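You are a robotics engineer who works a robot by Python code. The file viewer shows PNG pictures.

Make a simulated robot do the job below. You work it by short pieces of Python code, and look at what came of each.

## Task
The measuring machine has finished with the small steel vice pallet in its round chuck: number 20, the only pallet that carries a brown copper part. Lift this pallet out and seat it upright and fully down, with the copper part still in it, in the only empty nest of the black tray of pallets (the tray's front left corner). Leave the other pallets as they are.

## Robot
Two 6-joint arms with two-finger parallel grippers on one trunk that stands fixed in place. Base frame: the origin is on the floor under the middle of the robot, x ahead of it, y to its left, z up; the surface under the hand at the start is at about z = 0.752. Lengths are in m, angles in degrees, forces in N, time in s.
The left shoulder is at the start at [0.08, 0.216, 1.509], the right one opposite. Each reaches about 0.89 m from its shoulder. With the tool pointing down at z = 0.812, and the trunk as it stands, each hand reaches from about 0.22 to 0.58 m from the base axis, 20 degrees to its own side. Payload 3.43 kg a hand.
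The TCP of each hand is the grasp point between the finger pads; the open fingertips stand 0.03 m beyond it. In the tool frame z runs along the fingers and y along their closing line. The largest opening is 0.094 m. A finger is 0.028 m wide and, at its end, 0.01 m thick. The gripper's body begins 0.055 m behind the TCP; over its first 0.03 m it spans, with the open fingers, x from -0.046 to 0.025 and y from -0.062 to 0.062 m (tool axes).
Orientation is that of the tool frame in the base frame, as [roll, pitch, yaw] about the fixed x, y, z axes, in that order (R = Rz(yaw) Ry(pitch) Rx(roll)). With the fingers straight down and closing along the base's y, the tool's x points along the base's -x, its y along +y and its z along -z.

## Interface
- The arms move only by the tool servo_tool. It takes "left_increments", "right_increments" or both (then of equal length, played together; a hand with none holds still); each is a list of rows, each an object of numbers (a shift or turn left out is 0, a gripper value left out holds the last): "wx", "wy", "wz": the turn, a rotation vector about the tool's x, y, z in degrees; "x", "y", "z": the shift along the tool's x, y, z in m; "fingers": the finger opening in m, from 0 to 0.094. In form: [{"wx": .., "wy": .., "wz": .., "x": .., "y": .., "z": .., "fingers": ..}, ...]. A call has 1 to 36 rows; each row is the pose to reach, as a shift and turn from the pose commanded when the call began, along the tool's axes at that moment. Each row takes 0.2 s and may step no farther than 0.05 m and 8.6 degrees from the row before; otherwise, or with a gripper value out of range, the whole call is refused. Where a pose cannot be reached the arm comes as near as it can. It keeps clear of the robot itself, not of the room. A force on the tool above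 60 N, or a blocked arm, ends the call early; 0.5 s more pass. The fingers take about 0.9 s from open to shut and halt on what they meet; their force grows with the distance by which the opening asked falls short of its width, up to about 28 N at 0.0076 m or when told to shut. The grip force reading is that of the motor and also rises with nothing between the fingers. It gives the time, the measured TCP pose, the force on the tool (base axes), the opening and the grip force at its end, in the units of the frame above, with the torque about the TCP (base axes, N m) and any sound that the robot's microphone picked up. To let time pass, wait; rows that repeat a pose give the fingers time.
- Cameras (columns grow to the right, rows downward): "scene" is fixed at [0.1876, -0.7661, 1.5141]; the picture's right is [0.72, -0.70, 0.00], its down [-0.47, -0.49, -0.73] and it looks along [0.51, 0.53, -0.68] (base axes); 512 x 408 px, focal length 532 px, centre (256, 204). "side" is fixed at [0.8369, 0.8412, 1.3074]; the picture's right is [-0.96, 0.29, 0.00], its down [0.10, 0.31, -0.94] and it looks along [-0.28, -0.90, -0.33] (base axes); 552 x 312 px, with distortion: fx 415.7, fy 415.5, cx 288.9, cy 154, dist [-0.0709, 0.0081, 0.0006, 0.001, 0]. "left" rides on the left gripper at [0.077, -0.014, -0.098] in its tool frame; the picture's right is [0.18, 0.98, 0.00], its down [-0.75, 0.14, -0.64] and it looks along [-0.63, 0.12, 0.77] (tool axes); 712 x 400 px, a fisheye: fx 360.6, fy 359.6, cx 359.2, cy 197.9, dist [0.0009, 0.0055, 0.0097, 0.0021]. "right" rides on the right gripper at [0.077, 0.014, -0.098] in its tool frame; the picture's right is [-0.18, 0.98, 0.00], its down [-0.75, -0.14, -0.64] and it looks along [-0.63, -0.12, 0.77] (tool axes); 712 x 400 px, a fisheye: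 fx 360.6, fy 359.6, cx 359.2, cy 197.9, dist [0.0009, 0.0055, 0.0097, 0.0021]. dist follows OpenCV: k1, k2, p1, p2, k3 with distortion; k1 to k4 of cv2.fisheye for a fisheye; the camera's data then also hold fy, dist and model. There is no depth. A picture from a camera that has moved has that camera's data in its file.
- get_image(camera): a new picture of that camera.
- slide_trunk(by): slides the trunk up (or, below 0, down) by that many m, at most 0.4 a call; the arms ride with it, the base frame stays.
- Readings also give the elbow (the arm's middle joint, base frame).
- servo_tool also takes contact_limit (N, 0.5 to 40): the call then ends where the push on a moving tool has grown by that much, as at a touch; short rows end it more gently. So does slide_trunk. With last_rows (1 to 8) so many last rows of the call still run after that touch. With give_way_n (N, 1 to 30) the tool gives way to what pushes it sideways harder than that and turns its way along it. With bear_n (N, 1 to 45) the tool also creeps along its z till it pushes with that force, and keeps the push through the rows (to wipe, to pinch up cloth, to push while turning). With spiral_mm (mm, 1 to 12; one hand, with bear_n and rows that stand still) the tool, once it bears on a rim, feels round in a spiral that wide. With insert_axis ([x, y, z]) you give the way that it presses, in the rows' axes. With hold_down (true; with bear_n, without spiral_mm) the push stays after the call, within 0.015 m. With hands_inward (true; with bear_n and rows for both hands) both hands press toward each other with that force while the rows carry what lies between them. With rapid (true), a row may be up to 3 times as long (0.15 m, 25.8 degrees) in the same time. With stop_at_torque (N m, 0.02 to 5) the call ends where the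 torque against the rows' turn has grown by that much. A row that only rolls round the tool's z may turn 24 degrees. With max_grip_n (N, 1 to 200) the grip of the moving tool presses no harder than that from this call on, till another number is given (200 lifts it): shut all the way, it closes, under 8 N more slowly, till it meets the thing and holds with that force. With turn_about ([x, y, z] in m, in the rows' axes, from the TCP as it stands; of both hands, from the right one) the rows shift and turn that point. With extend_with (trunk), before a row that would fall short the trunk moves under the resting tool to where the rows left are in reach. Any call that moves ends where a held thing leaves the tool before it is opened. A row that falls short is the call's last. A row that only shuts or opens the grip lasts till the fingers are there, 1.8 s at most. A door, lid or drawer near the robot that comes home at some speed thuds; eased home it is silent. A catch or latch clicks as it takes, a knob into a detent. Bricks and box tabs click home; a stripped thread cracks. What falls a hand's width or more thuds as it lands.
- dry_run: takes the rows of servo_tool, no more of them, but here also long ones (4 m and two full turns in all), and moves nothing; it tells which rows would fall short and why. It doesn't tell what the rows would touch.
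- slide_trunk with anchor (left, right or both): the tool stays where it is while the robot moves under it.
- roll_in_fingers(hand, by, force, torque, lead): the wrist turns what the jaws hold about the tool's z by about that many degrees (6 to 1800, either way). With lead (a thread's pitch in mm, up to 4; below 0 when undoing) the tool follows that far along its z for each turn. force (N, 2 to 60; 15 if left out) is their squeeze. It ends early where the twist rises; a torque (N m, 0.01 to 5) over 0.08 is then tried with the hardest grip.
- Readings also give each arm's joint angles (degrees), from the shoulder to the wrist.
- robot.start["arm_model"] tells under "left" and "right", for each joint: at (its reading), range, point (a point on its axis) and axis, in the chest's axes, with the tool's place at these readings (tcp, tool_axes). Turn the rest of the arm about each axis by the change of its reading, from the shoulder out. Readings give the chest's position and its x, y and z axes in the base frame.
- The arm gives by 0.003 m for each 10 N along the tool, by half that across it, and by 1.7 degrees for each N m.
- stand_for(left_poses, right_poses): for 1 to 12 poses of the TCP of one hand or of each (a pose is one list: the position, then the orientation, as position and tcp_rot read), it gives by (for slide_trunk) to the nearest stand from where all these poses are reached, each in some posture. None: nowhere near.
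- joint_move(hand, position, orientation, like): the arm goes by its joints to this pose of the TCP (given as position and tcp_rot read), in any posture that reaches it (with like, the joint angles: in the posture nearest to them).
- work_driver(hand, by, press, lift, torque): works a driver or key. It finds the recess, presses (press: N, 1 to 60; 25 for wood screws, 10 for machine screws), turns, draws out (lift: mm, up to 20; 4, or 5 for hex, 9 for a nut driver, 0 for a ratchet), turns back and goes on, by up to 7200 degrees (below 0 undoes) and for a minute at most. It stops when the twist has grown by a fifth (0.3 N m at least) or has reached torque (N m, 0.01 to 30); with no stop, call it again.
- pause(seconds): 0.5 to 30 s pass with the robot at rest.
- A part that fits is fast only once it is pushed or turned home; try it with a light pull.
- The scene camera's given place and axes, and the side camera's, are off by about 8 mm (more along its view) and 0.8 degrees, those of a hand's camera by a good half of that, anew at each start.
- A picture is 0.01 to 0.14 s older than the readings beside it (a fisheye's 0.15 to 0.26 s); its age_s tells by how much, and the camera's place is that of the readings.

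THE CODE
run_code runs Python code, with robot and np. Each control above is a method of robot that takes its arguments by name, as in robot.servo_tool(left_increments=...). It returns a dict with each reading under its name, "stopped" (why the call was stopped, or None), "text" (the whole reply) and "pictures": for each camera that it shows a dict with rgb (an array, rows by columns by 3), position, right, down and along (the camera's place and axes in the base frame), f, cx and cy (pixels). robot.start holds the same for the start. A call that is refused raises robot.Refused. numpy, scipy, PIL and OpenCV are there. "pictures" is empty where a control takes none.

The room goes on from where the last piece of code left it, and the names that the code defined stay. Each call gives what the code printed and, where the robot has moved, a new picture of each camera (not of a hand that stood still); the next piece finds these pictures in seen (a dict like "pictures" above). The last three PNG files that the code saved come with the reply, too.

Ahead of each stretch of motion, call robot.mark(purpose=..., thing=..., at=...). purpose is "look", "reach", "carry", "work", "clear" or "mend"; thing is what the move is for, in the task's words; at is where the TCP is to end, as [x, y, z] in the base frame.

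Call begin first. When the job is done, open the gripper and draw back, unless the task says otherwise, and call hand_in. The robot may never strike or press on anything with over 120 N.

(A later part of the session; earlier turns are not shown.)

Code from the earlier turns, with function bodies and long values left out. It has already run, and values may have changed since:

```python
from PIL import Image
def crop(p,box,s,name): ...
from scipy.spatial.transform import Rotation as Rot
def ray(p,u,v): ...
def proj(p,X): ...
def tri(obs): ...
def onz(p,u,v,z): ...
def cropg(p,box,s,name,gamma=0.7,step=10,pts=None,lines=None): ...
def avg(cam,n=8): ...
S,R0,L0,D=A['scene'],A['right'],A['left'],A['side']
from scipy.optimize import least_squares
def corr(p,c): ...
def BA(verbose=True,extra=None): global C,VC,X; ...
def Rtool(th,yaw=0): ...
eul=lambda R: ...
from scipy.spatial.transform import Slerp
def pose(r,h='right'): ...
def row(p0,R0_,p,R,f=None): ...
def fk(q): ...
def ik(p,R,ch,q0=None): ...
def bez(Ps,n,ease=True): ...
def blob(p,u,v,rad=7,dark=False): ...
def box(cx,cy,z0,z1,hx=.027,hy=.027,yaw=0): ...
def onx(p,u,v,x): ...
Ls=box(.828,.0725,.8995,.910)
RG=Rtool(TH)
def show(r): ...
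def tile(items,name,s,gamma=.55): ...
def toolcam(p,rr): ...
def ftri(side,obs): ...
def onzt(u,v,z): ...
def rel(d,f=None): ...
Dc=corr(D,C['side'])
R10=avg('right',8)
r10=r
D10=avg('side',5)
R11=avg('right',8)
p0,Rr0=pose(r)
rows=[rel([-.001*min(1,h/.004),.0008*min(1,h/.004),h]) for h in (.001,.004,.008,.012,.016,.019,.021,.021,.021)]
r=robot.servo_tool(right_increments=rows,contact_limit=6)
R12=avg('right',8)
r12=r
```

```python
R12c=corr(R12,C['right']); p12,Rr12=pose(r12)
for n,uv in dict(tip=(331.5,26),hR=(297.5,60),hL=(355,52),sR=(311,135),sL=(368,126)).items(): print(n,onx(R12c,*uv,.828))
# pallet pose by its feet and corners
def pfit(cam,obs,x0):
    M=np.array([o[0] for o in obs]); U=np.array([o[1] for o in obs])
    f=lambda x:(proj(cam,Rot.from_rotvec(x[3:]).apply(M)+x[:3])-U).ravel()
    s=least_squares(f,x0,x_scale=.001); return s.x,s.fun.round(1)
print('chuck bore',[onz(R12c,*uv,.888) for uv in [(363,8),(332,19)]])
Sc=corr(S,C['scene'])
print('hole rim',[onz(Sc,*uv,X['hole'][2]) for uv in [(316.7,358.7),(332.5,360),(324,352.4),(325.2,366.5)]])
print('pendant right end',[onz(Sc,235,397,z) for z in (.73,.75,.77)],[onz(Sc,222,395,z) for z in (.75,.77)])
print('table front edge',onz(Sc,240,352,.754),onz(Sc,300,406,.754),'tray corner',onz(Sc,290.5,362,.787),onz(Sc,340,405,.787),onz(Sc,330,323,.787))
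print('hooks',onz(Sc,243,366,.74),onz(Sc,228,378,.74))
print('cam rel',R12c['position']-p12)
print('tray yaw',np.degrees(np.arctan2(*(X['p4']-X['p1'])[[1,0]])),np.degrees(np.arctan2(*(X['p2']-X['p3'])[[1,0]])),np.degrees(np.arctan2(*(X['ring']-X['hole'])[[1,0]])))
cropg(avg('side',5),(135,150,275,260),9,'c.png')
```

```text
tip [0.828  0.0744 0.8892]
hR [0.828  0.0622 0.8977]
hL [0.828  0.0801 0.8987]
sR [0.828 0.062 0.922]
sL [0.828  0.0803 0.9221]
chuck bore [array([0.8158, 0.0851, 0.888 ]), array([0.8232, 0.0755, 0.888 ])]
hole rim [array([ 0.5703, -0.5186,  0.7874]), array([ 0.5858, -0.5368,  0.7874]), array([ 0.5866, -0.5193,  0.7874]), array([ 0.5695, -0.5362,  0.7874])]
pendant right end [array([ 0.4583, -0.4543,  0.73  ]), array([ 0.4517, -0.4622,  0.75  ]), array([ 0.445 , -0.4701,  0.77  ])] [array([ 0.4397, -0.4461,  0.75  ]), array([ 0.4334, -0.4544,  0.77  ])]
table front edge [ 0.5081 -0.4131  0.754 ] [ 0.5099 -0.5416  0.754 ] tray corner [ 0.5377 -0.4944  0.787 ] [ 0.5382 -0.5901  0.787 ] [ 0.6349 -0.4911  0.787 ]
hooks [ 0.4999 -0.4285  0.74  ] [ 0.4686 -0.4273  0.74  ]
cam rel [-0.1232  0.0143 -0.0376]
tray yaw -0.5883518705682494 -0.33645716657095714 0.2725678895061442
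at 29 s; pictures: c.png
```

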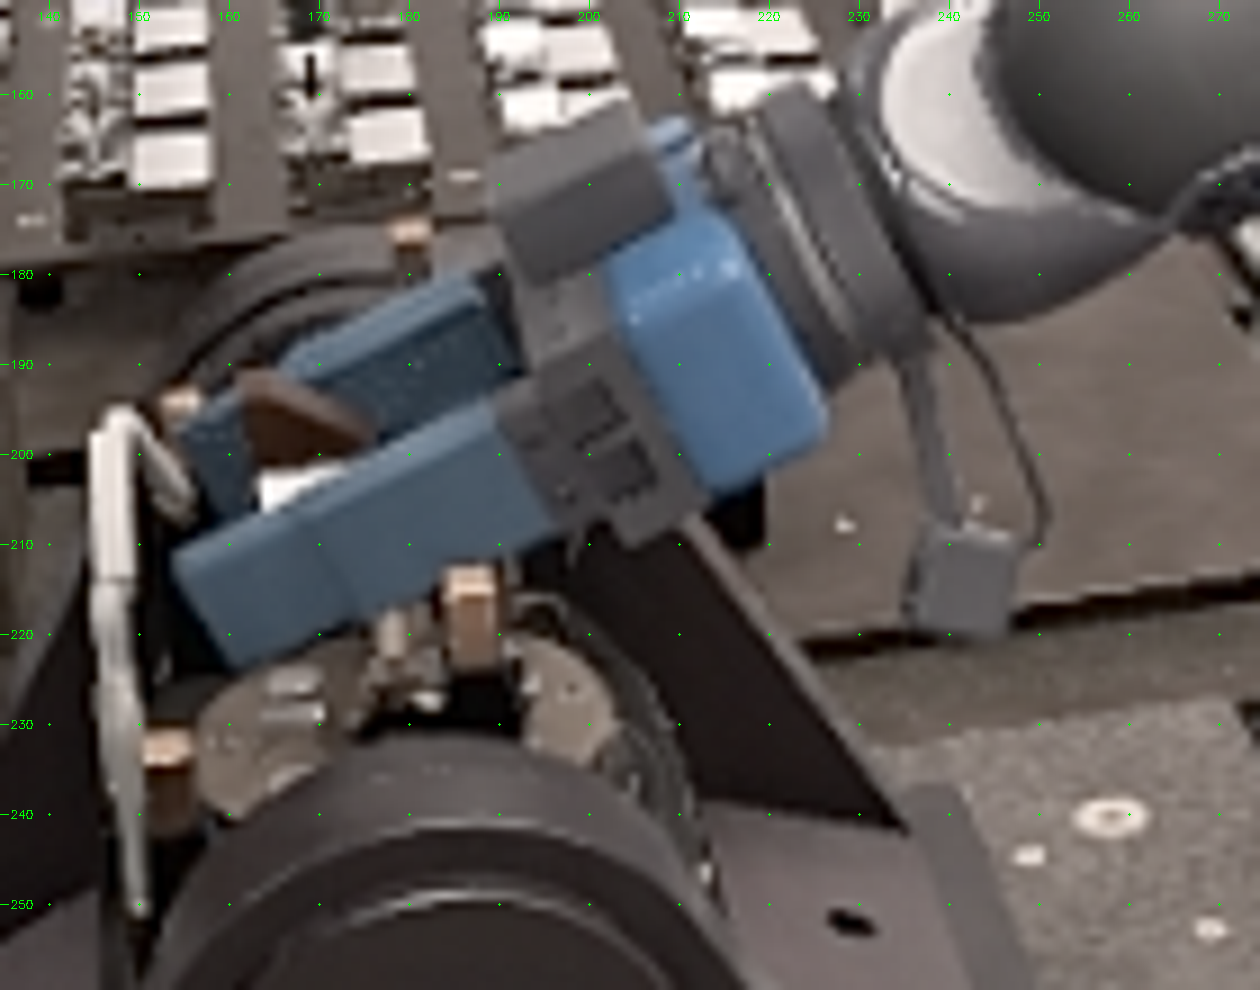

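```python
from scipy.interpolate import PchipInterpolator
p0,Rr0=pose(r)
H=np.array([.590,-.5268,.8535]); RN=Rtool(70,-.3)
W=np.array([p0,p0+[0,0,.015],[.825,.073,.982],[.77,.068,.988],[.715,.02,.985],[.672,-.12,.972],[.63,-.30,.95],[.60,-.45,.922],[.591,-.517,.89],H+[0,0,.012],H])
s=np.r_[0,np.cumsum(np.linalg.norm(np.diff(W,axis=0),axis=1))]
sp=PchipInterpolator(s,W); n=34
t=np.arange(1,n+1)/n; u=.04*t+.96*(10*t**3-15*t**4+6*t**5)*.5+.96*.5*(.5-.5*np.cos(np.pi*t))
pts=sp(u*s[-1]); print(s[-1],np.linalg.norm(np.diff(pts,axis=0),axis=1).max()); print(pts[:12]); print(pts[-8:])
Rc0=RG   # commanded orientation so far
sl=Slerp([0,1],Rot.from_matrix([Rr0,RN]))
rows=[row(p0,Rr0,p,sl(min(1,a)).as_matrix()) for p,a in zip(pts,u)]
rows.append(rows[-1])
d=robot.dry_run(right_increments=rows); print(d['text'])
if 'every row' in d['text']:
    robot.mark(purpose='carry',thing='vice pallet number 20',at=H.tolist())
    r=robot.servo_tool(right_increments=rows); show(r)
R13=avg('right',8); r13=r; S13=avg('scene',6); D13=avg('side',6)
hc=X['hole']; circ=[hc+.012*np.array([np.cos(a),np.sin(a),0]) for a in np.linspace(0,2*np.pi,30)]
cropg(corr(R13,C['right']),(100,0,520,260),3,'a.png',step=20,lines=[circ]+box(.658,-.528,.7874,.8064)+box(.578,-.6075,.7874,.8064),pts=[X['ring']])
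cropg(corr(D13,C['side']),(205,115,315,195),11,'c.png',lines=[circ])
```

```text
0.7699159841676586 0.03833416932514745
[[ 0.8397  0.0732  0.9494]
 [ 0.8397  0.0732  0.9535]
 [ 0.8397  0.0732  0.9597]
 [ 0.8382  0.0732  0.9684]
 [ 0.8299  0.0731  0.9792]
 [ 0.8176  0.0728  0.9838]
 [ 0.7989  0.0715  0.9864]
 [ 0.7762  0.069   0.9879]
 [ 0.7546  0.0618  0.9877]
 [ 0.7322  0.043   0.9866]
 [ 0.7142  0.0187  0.9849]
 [ 0.7019 -0.0084  0.9828]]
[[ 0.5935 -0.4962  0.9053]
 [ 0.5917 -0.5111  0.8959]
 [ 0.5907 -0.5196  0.8862]
 [ 0.5902 -0.5251  0.8747]
 [ 0.59   -0.5268  0.8655]
 [ 0.59   -0.5268  0.8592]
 [ 0.59   -0.5268  0.8553]
 [ 0.59   -0.5268  0.8535]]
every row is in reach
time: 36.1
right_position: [0.5899, -0.5264, 0.8519]
right_tcp_rot: [178.9, 69.9, 178.5]
right_wrist_force: [0.5, -0.2, -4.2]
right_torque: [0.01, -0.05, 0.02]
right_opening: 0.0582
right_grip_force: 27.5
right_joint angles: [44.3, 16.2, 0.0, 97.0, 48.3, -60.8, -46.6]
right_elbow: [0.1777, -0.3125, 0.8332]
right joints allow a turn about the tool's z of: [220.0, -120.0]
at 36 s; pictures: scene, right, side, a.png, c.png
```

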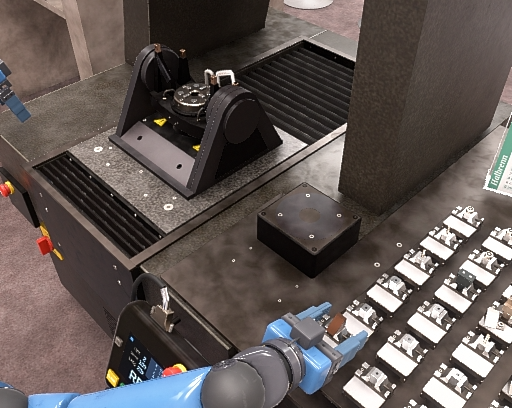

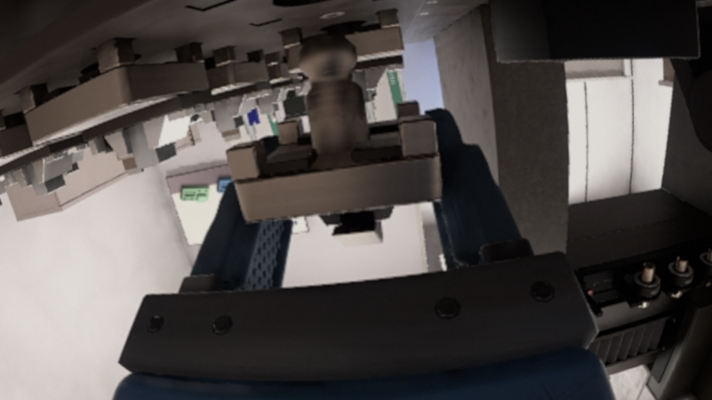

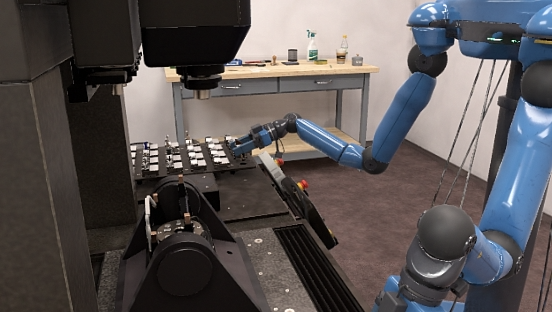

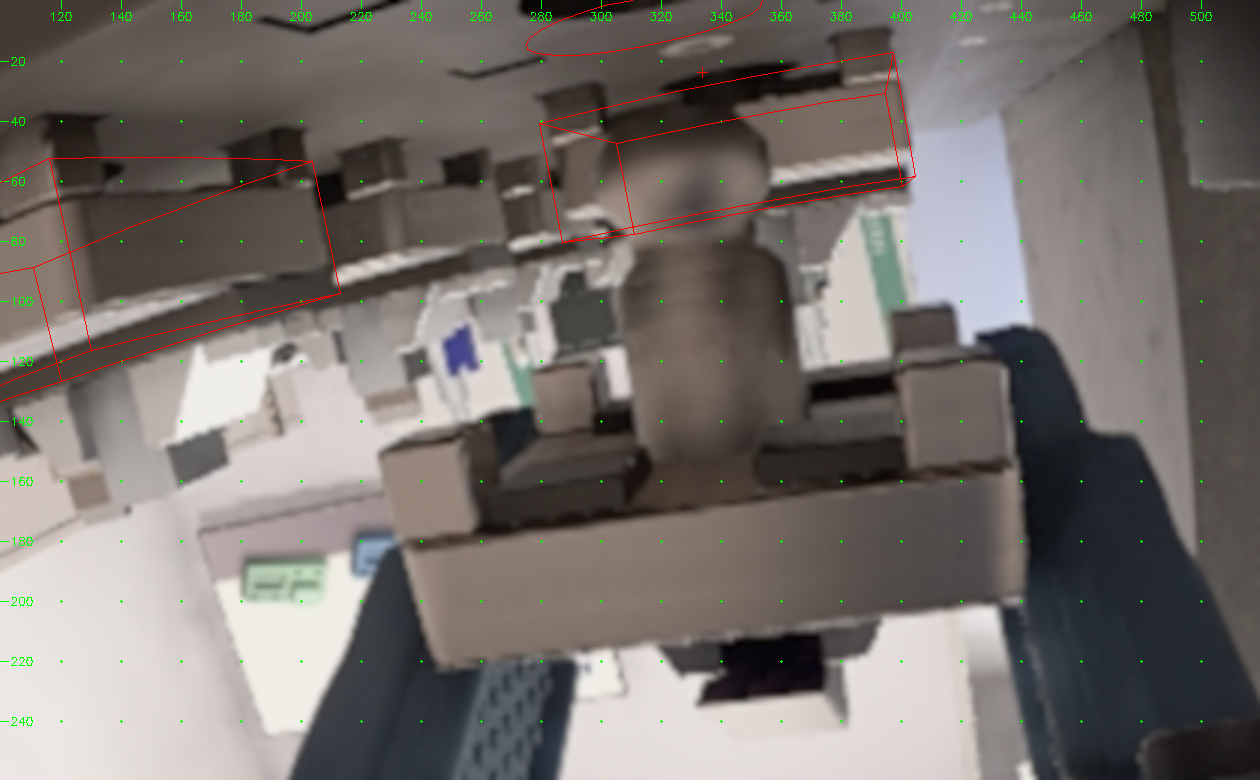

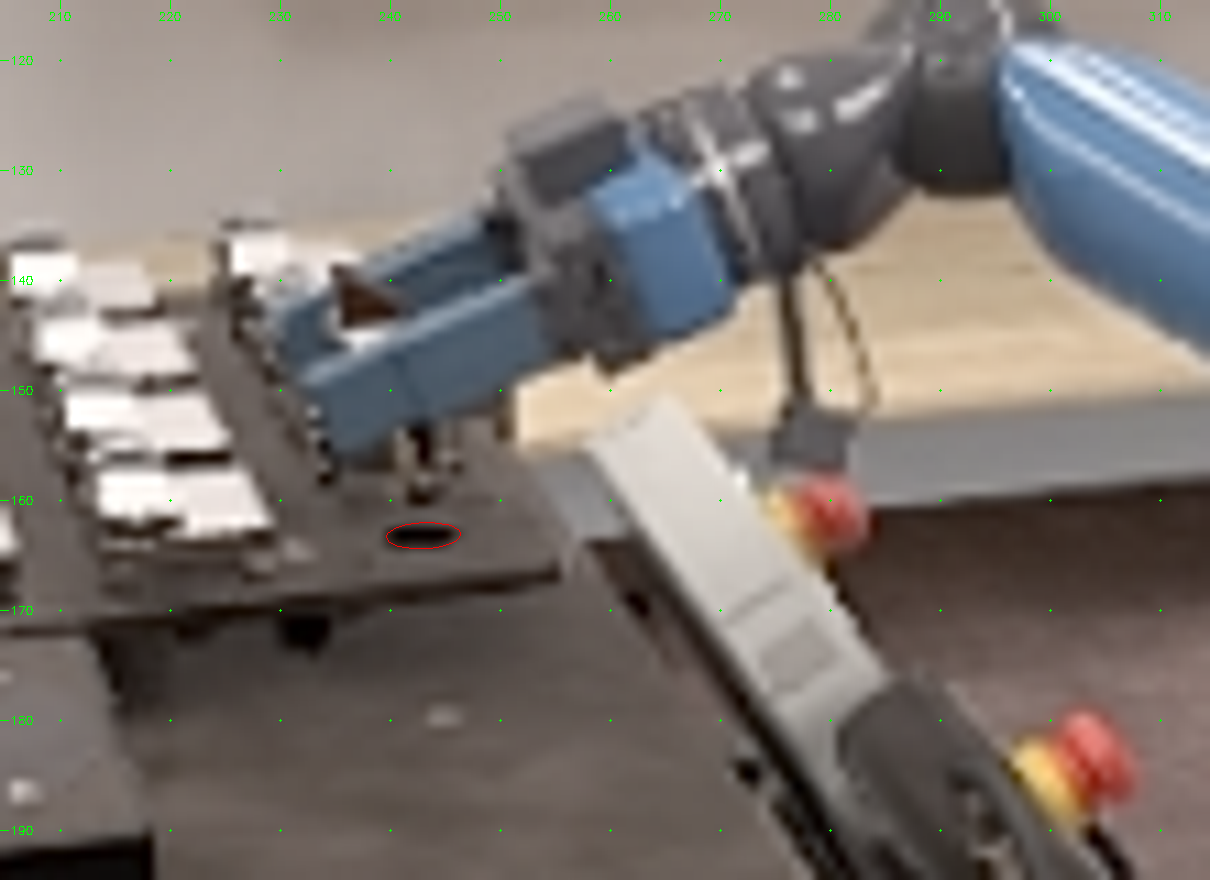

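```python
for uv in [(258,155),(265,150.5)]:
    o,dd=ray(Dc,*uv)
    for y in (-.5,-.55,-.58,-.61,-.65,-.7):
        q=o+dd*(y-o[1])/dd[1]; print(uv,q.round(3),proj(Sc,q)[0].round())
R13c=corr(R13,C['right']); p13,Rr13=pose(r13)
print('ring',onx(R13c,331.5,14.5,X['ring'][0]),X['ring'])
print('spigot',onx(R13c,298,60,.578),onx(R13c,356,52,.578),onx(R13c,311,135,.578),onx(R13c,368,126,.578))
print('nb feet',onx(R13c,279.5,31.5,.631),onx(R13c,397,9,.631),'own feet',onx(R13c,226,151,.5515),onx(R13c,435,119,.5515),onx(R13c,277,123,.598),onx(R13c,418,102,.598))
zt=onx(R13c,331.5,14.5,X['ring'][0])[2]
circ2=[q+[0,0,zt-hc[2]] for q in circ]
cropg(R13c,(160,0,420,110),5,'a.png',lines=[circ2],gamma=.5)
tile([(D,(262,140,295,175)),(D13,(262,140,295,175))],'b.png',20,gamma=.8)
Image.open('b.png').save('d.png')
print(Rot.from_matrix(Rr13@pose(r10)[1].T).as_rotvec(degrees=True))
```

```text
(258, 155) [ 0.529 -0.5    0.823] [290. 355.]
(258, 155) [ 0.518 -0.55   0.804] [310. 389.]
(258, 155) [ 0.511 -0.58   0.794] [323. 411.]
(258, 155) [ 0.504 -0.61   0.783] [335. 433.]
(258, 155) [ 0.495 -0.65   0.768] [353. 464.]
(258, 155) [ 0.484 -0.7    0.75 ] [376. 504.]
(265, 150.5) [ 0.504 -0.5    0.837] [279. 361.]
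(265, 150.5) [ 0.491 -0.55   0.819] [298. 397.]
(265, 150.5) [ 0.484 -0.58   0.808] [311. 419.]
(265, 150.5) [ 0.477 -0.61   0.798] [323. 442.]
(265, 150.5) [ 0.467 -0.65   0.784] [341. 474.]
(265, 150.5) [ 0.454 -0.7    0.766] [364. 517.]
ring [ 0.6183 -0.5278  0.7832] [ 0.6183 -0.5276  0.7874]
spigot [ 0.578  -0.5357  0.8024] [ 0.578  -0.5179  0.8036] [ 0.578  -0.5364  0.8263] [ 0.578  -0.5184  0.8266]
nb feet [ 0.631  -0.554   0.7831] [ 0.631  -0.5005  0.7837] own feet [ 0.5515 -0.5529  0.8224] [ 0.5515 -0.5007  0.8236] [ 0.598  -0.5532  0.8222] [ 0.598  -0.5007  0.8236]
[ 0.5919 -1.8056 -0.3127]
at 36 s; pictures: t.png, b.png, d.png
```

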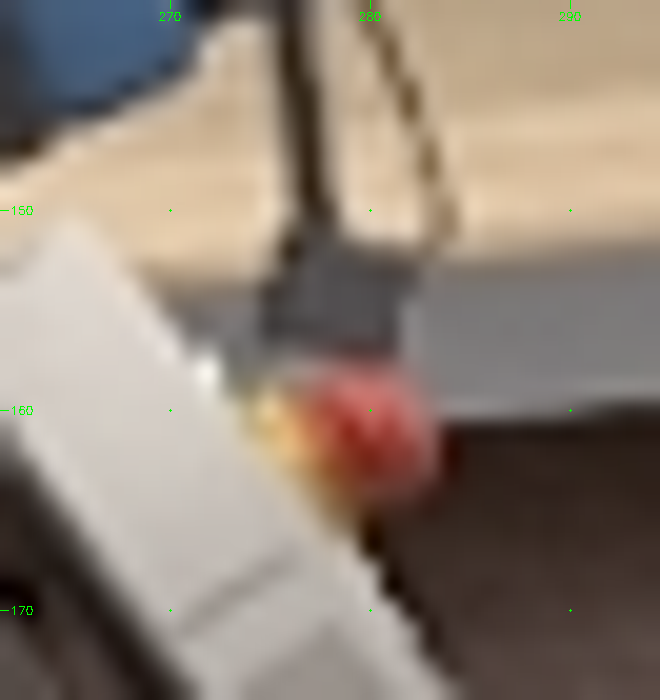

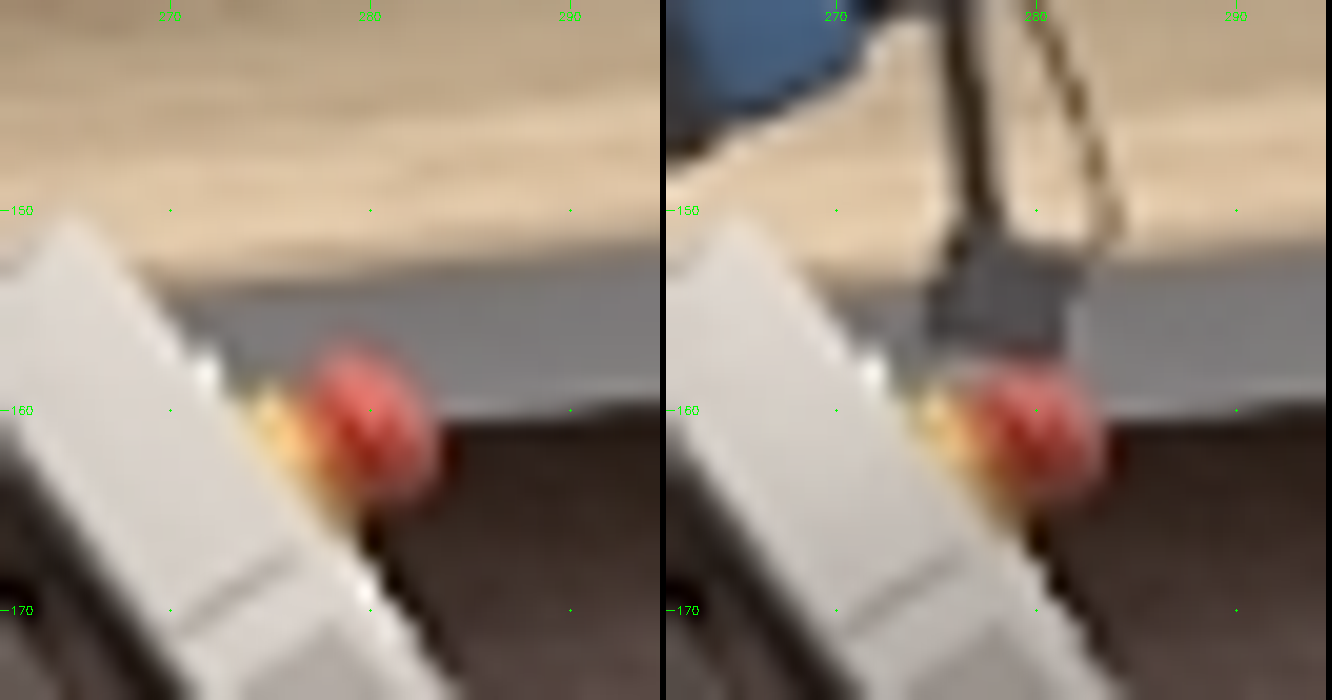

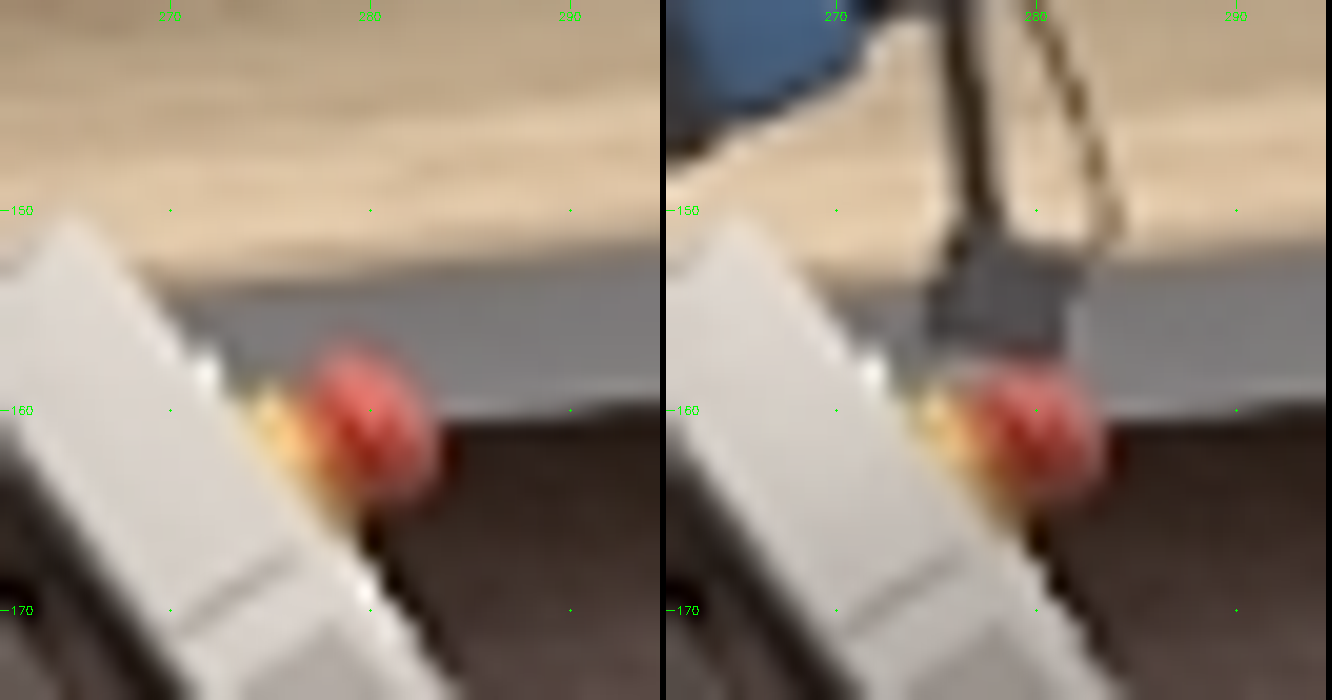

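```python
p0,Rr0=pose(r)
hs=(.003,.008,.013,.018,.024,.030,.034,.037,.039,.040,.041,.0415)
rows=[row(p0,Rr0,p0+[0,-.0004*min(1,h/.008),-h],Rot.from_euler('x',-.6*min(1,h/.008),degrees=True).as_matrix()@Rr0) for h in hs]
robot.mark(purpose='carry',thing='vice pallet number 20',at=(p0+[0,0,-.04]).tolist())
r=robot.servo_tool(right_increments=rows,contact_limit=5); show(r)
R14=avg('right',8); r14=r
cropg(corr(R14,C['right']),(100,40,520,280),3,'a.png',step=20,gamma=.55)
cropg(avg('side',5),(205,115,315,195),11,'c.png')
```

```text
time: 39.2
right_position: [0.5898, -0.5275, 0.8135]
right_tcp_rot: [-178.6, 69.9, -179.2]
right_wrist_force: [-0.4, 1.0, -1.8]
right_torque: [-0.05, 0.06, -0.01]
right_opening: 0.0582
right_grip_force: 28.3
right_joint angles: [44.3, 14.6, 0.0, 92.0, 51.1, -56.4, -53.1]
right_elbow: [0.1703, -0.3037, 0.8277]
right joints allow a turn about the tool's z of: [220.0, -120.0]
stopped in row 12 (right hand): the force on the tool changed by as much as was asked; the commanded pose now lies on the row's line, as far along as the tool got
at 39 s; pictures: scene, right, side, a.png, c.png
```

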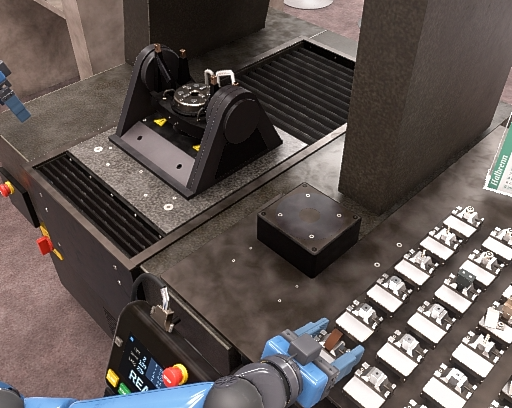

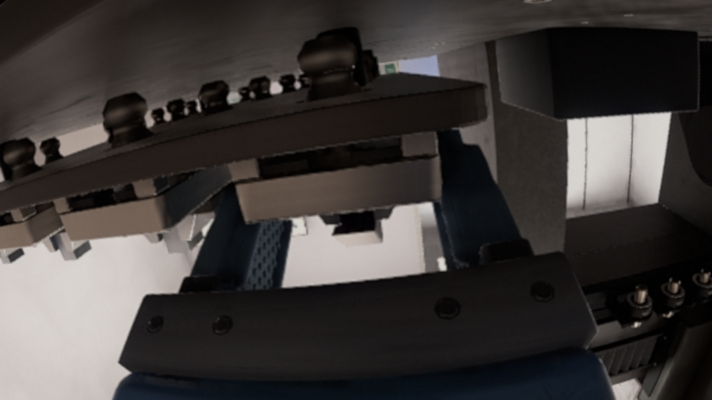

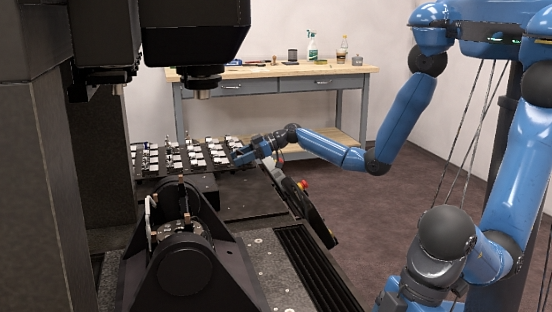

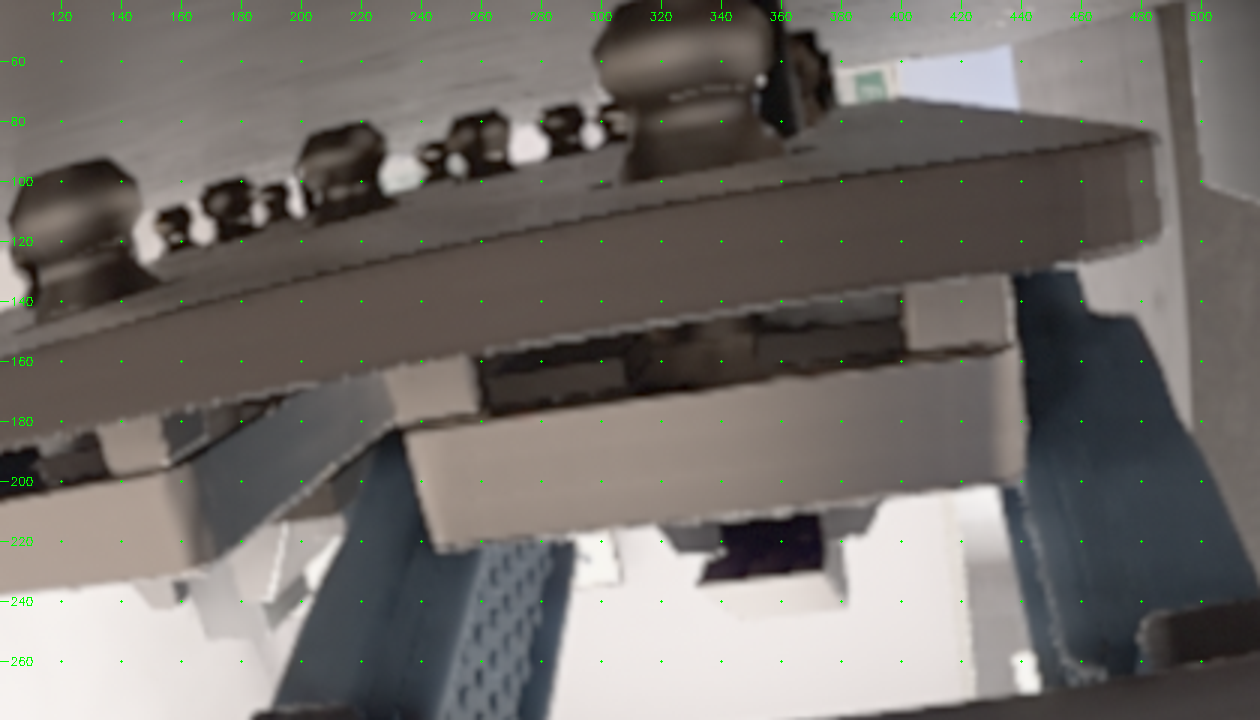

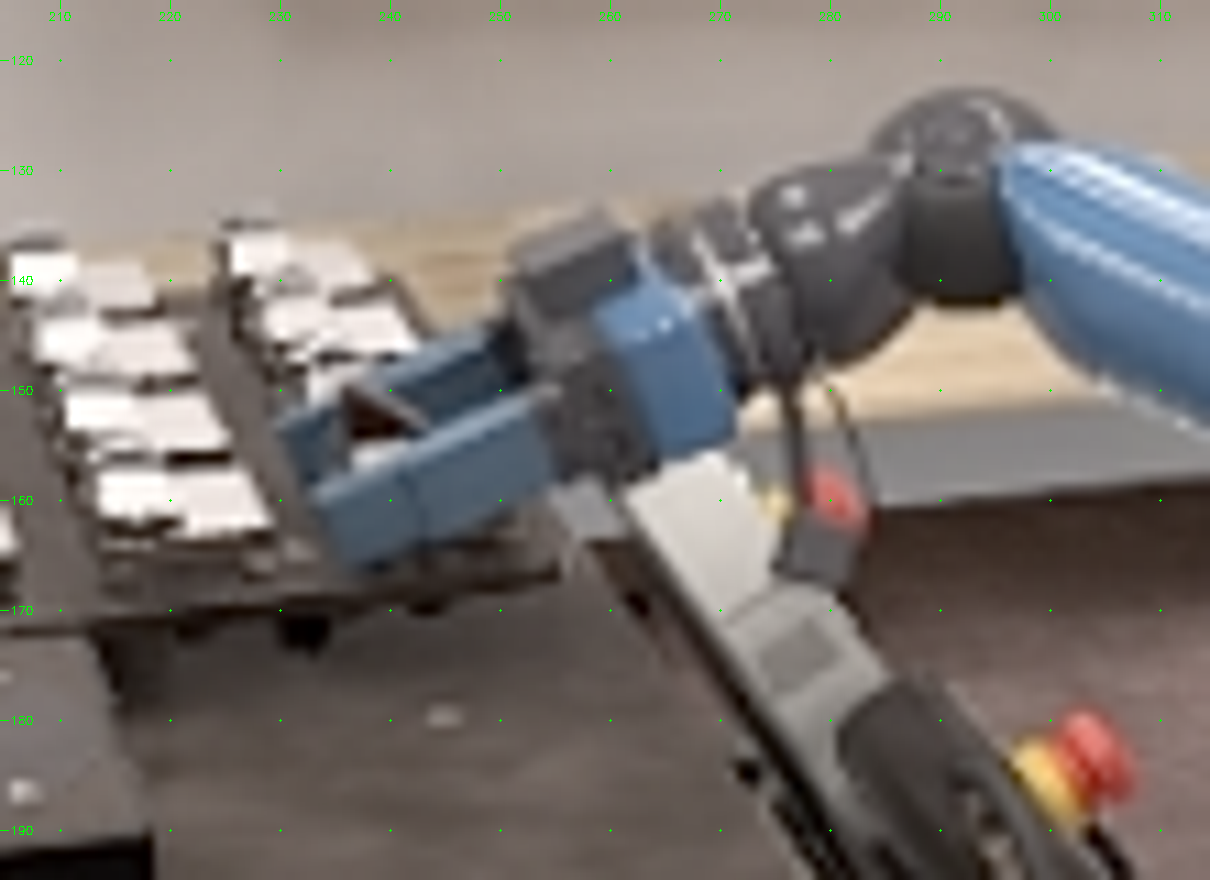

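```python
R14c=corr(R14,C['right'])
own=[onx(R14c,*uv,.551) for uv in [(250,222),(432,201.5)]]; nb=[onx(R14c,*uv,.5505) for uv in [(160,231),(105,235.5)]]
print(own,nb)
if abs(np.mean([q[2] for q in own])-np.mean([q[2] for q in nb]))<.002:
    p0,Rr0=pose(r)
    E=p0+[-.085,0,.115]
    pts,u=bez([p0,p0+[-.005,0,.05],p0+[-.04,0,.09],E],9)
    rows=[rel([0,0,0],.066)]+[row(p0,Rr0,p,Rr0) for p in pts]
    for q in rows[-4:]: q['fingers']=.094
    d=robot.dry_run(right_increments=rows); print(d['text'])
    if 'every row' in d['text']:
        robot.mark(purpose='clear',thing='vice pallet number 20',at=E.tolist())
        r=robot.servo_tool(right_increments=rows[:1]); show(r)
        R15=avg('right',3)
        if r['right_opening']>.063:
            r=robot.servo_tool(right_increments=rows[1:]); show(r)
S16=avg('scene',8); D16=avg('side',6)
cropg(corr(S16,C['scene']),(275,280,425,408),8,'a.png',lines=box(.578,-.5278,.7874,.806))
cropg(D16,(195,115,305,195),11,'c.png')
```

```text
[array([ 0.551 , -0.5516,  0.8046]), array([ 0.551 , -0.504 ,  0.8051])] [array([ 0.5505, -0.5821,  0.804 ]), array([ 0.5505, -0.6072,  0.8034])]
every row is in reach
time: 39.7
right_position: [0.5902, -0.5274, 0.8132]
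right_tcp_rot: [-178.6, 69.9, -179.1]
right_wrist_force: [0.1, 0.3, 0.4]
right_mean force: [-0.41, -0.13, -0.83]
right_torque: [0.0, -0.02, 0.02]
right_opening: 0.0661
right_grip_force: 0.0
right_joint angles: [44.3, 14.6, 0.0, 91.9, 51.1, -56.4, -53.1]
right_elbow: [0.1703, -0.3037, 0.8277]
right joints allow a turn about the tool's z of: [220.0, -120.0]
time: 42.0
right_position: [0.5049, -0.5282, 0.9279]
right_tcp_rot: [-178.6, 69.9, -179.2]
right_wrist_force: [0.4, 0.7, 0.3]
right_torque: [-0.02, 0.01, -0.01]
right_opening: 0.0939
right_grip_force: 0.1
right_joint angles: [53.3, 13.1, 0.0, 116.5, 49.9, -77.2, -39.4]
right_elbow: [0.1496, -0.3107, 0.8251]
right joints allow a turn about the tool's z of: [210.0, -130.0]
at 42 s; pictures: scene, right, side, a.png, c.png
```

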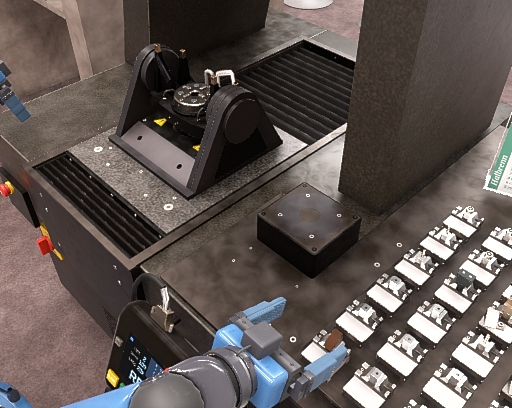

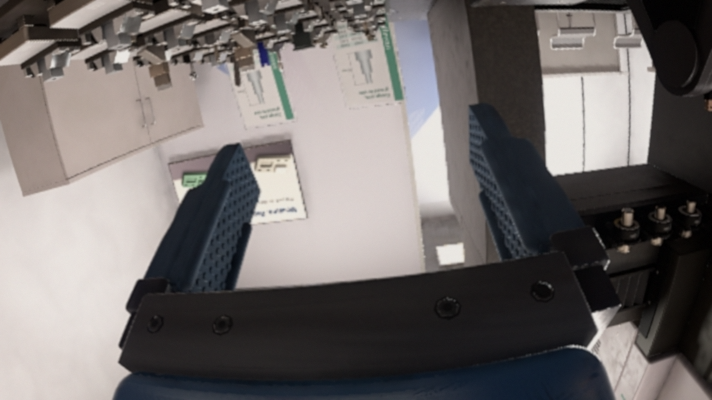

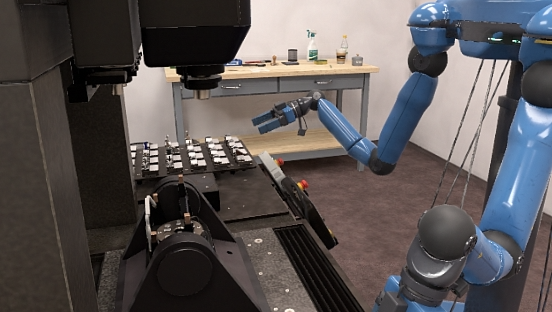

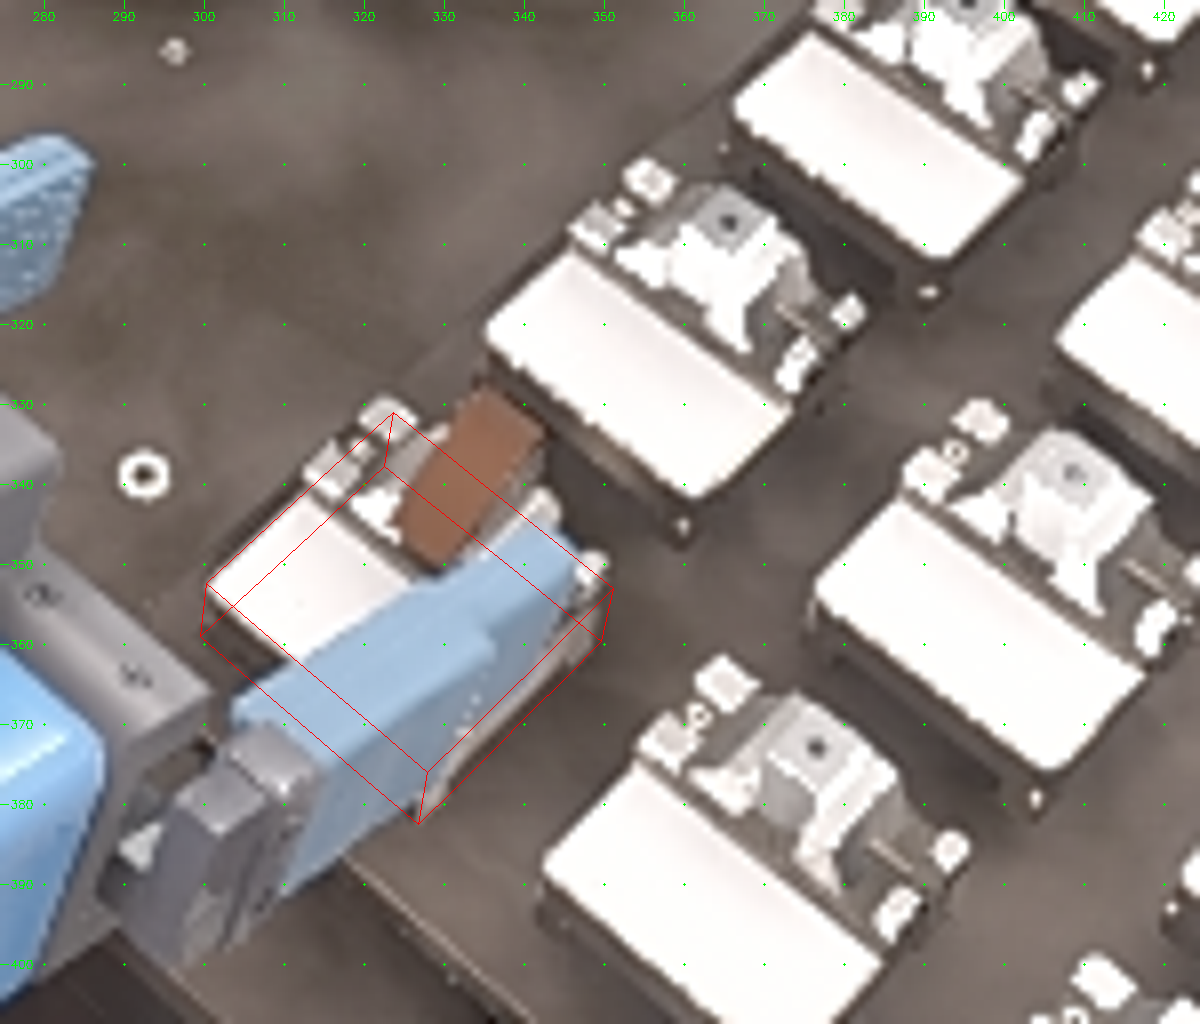

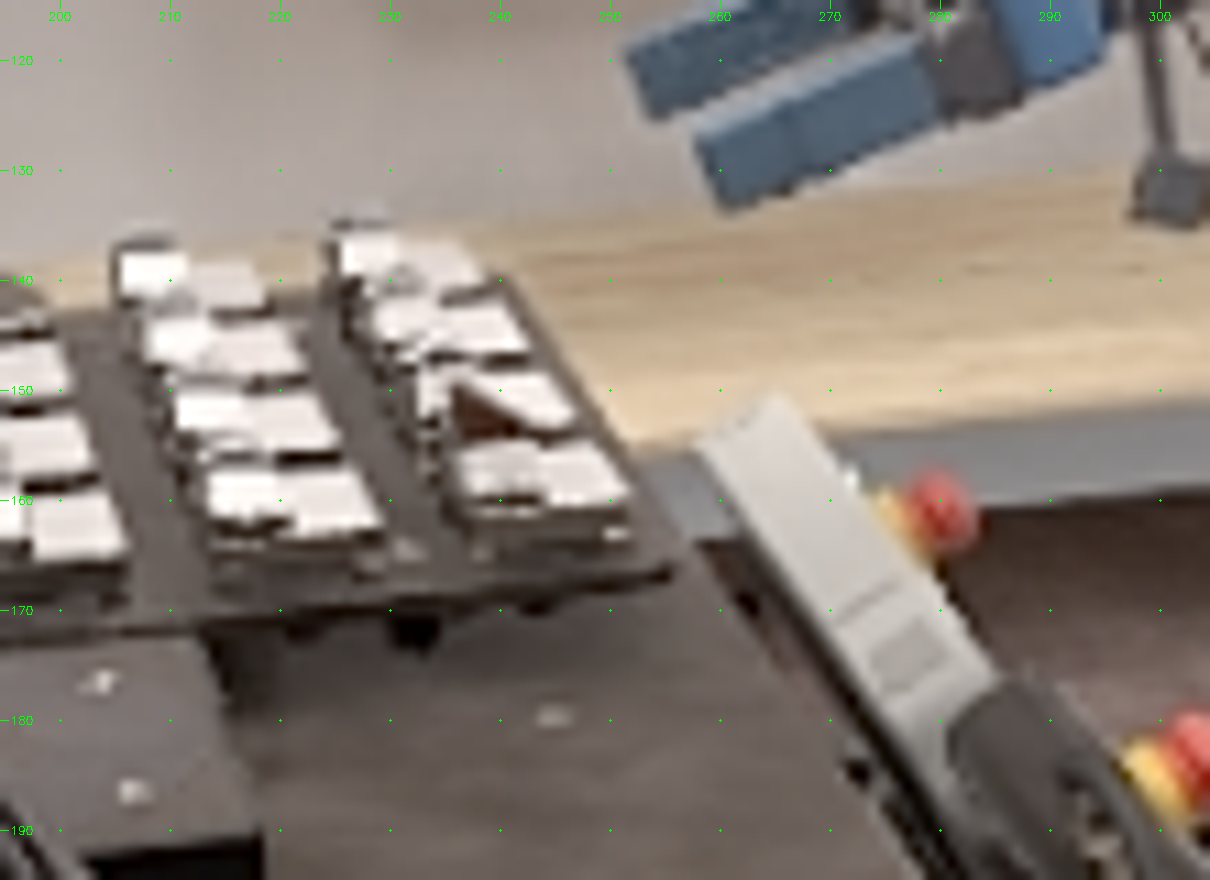

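Request:
hand_in()

```text
Handed in.
```

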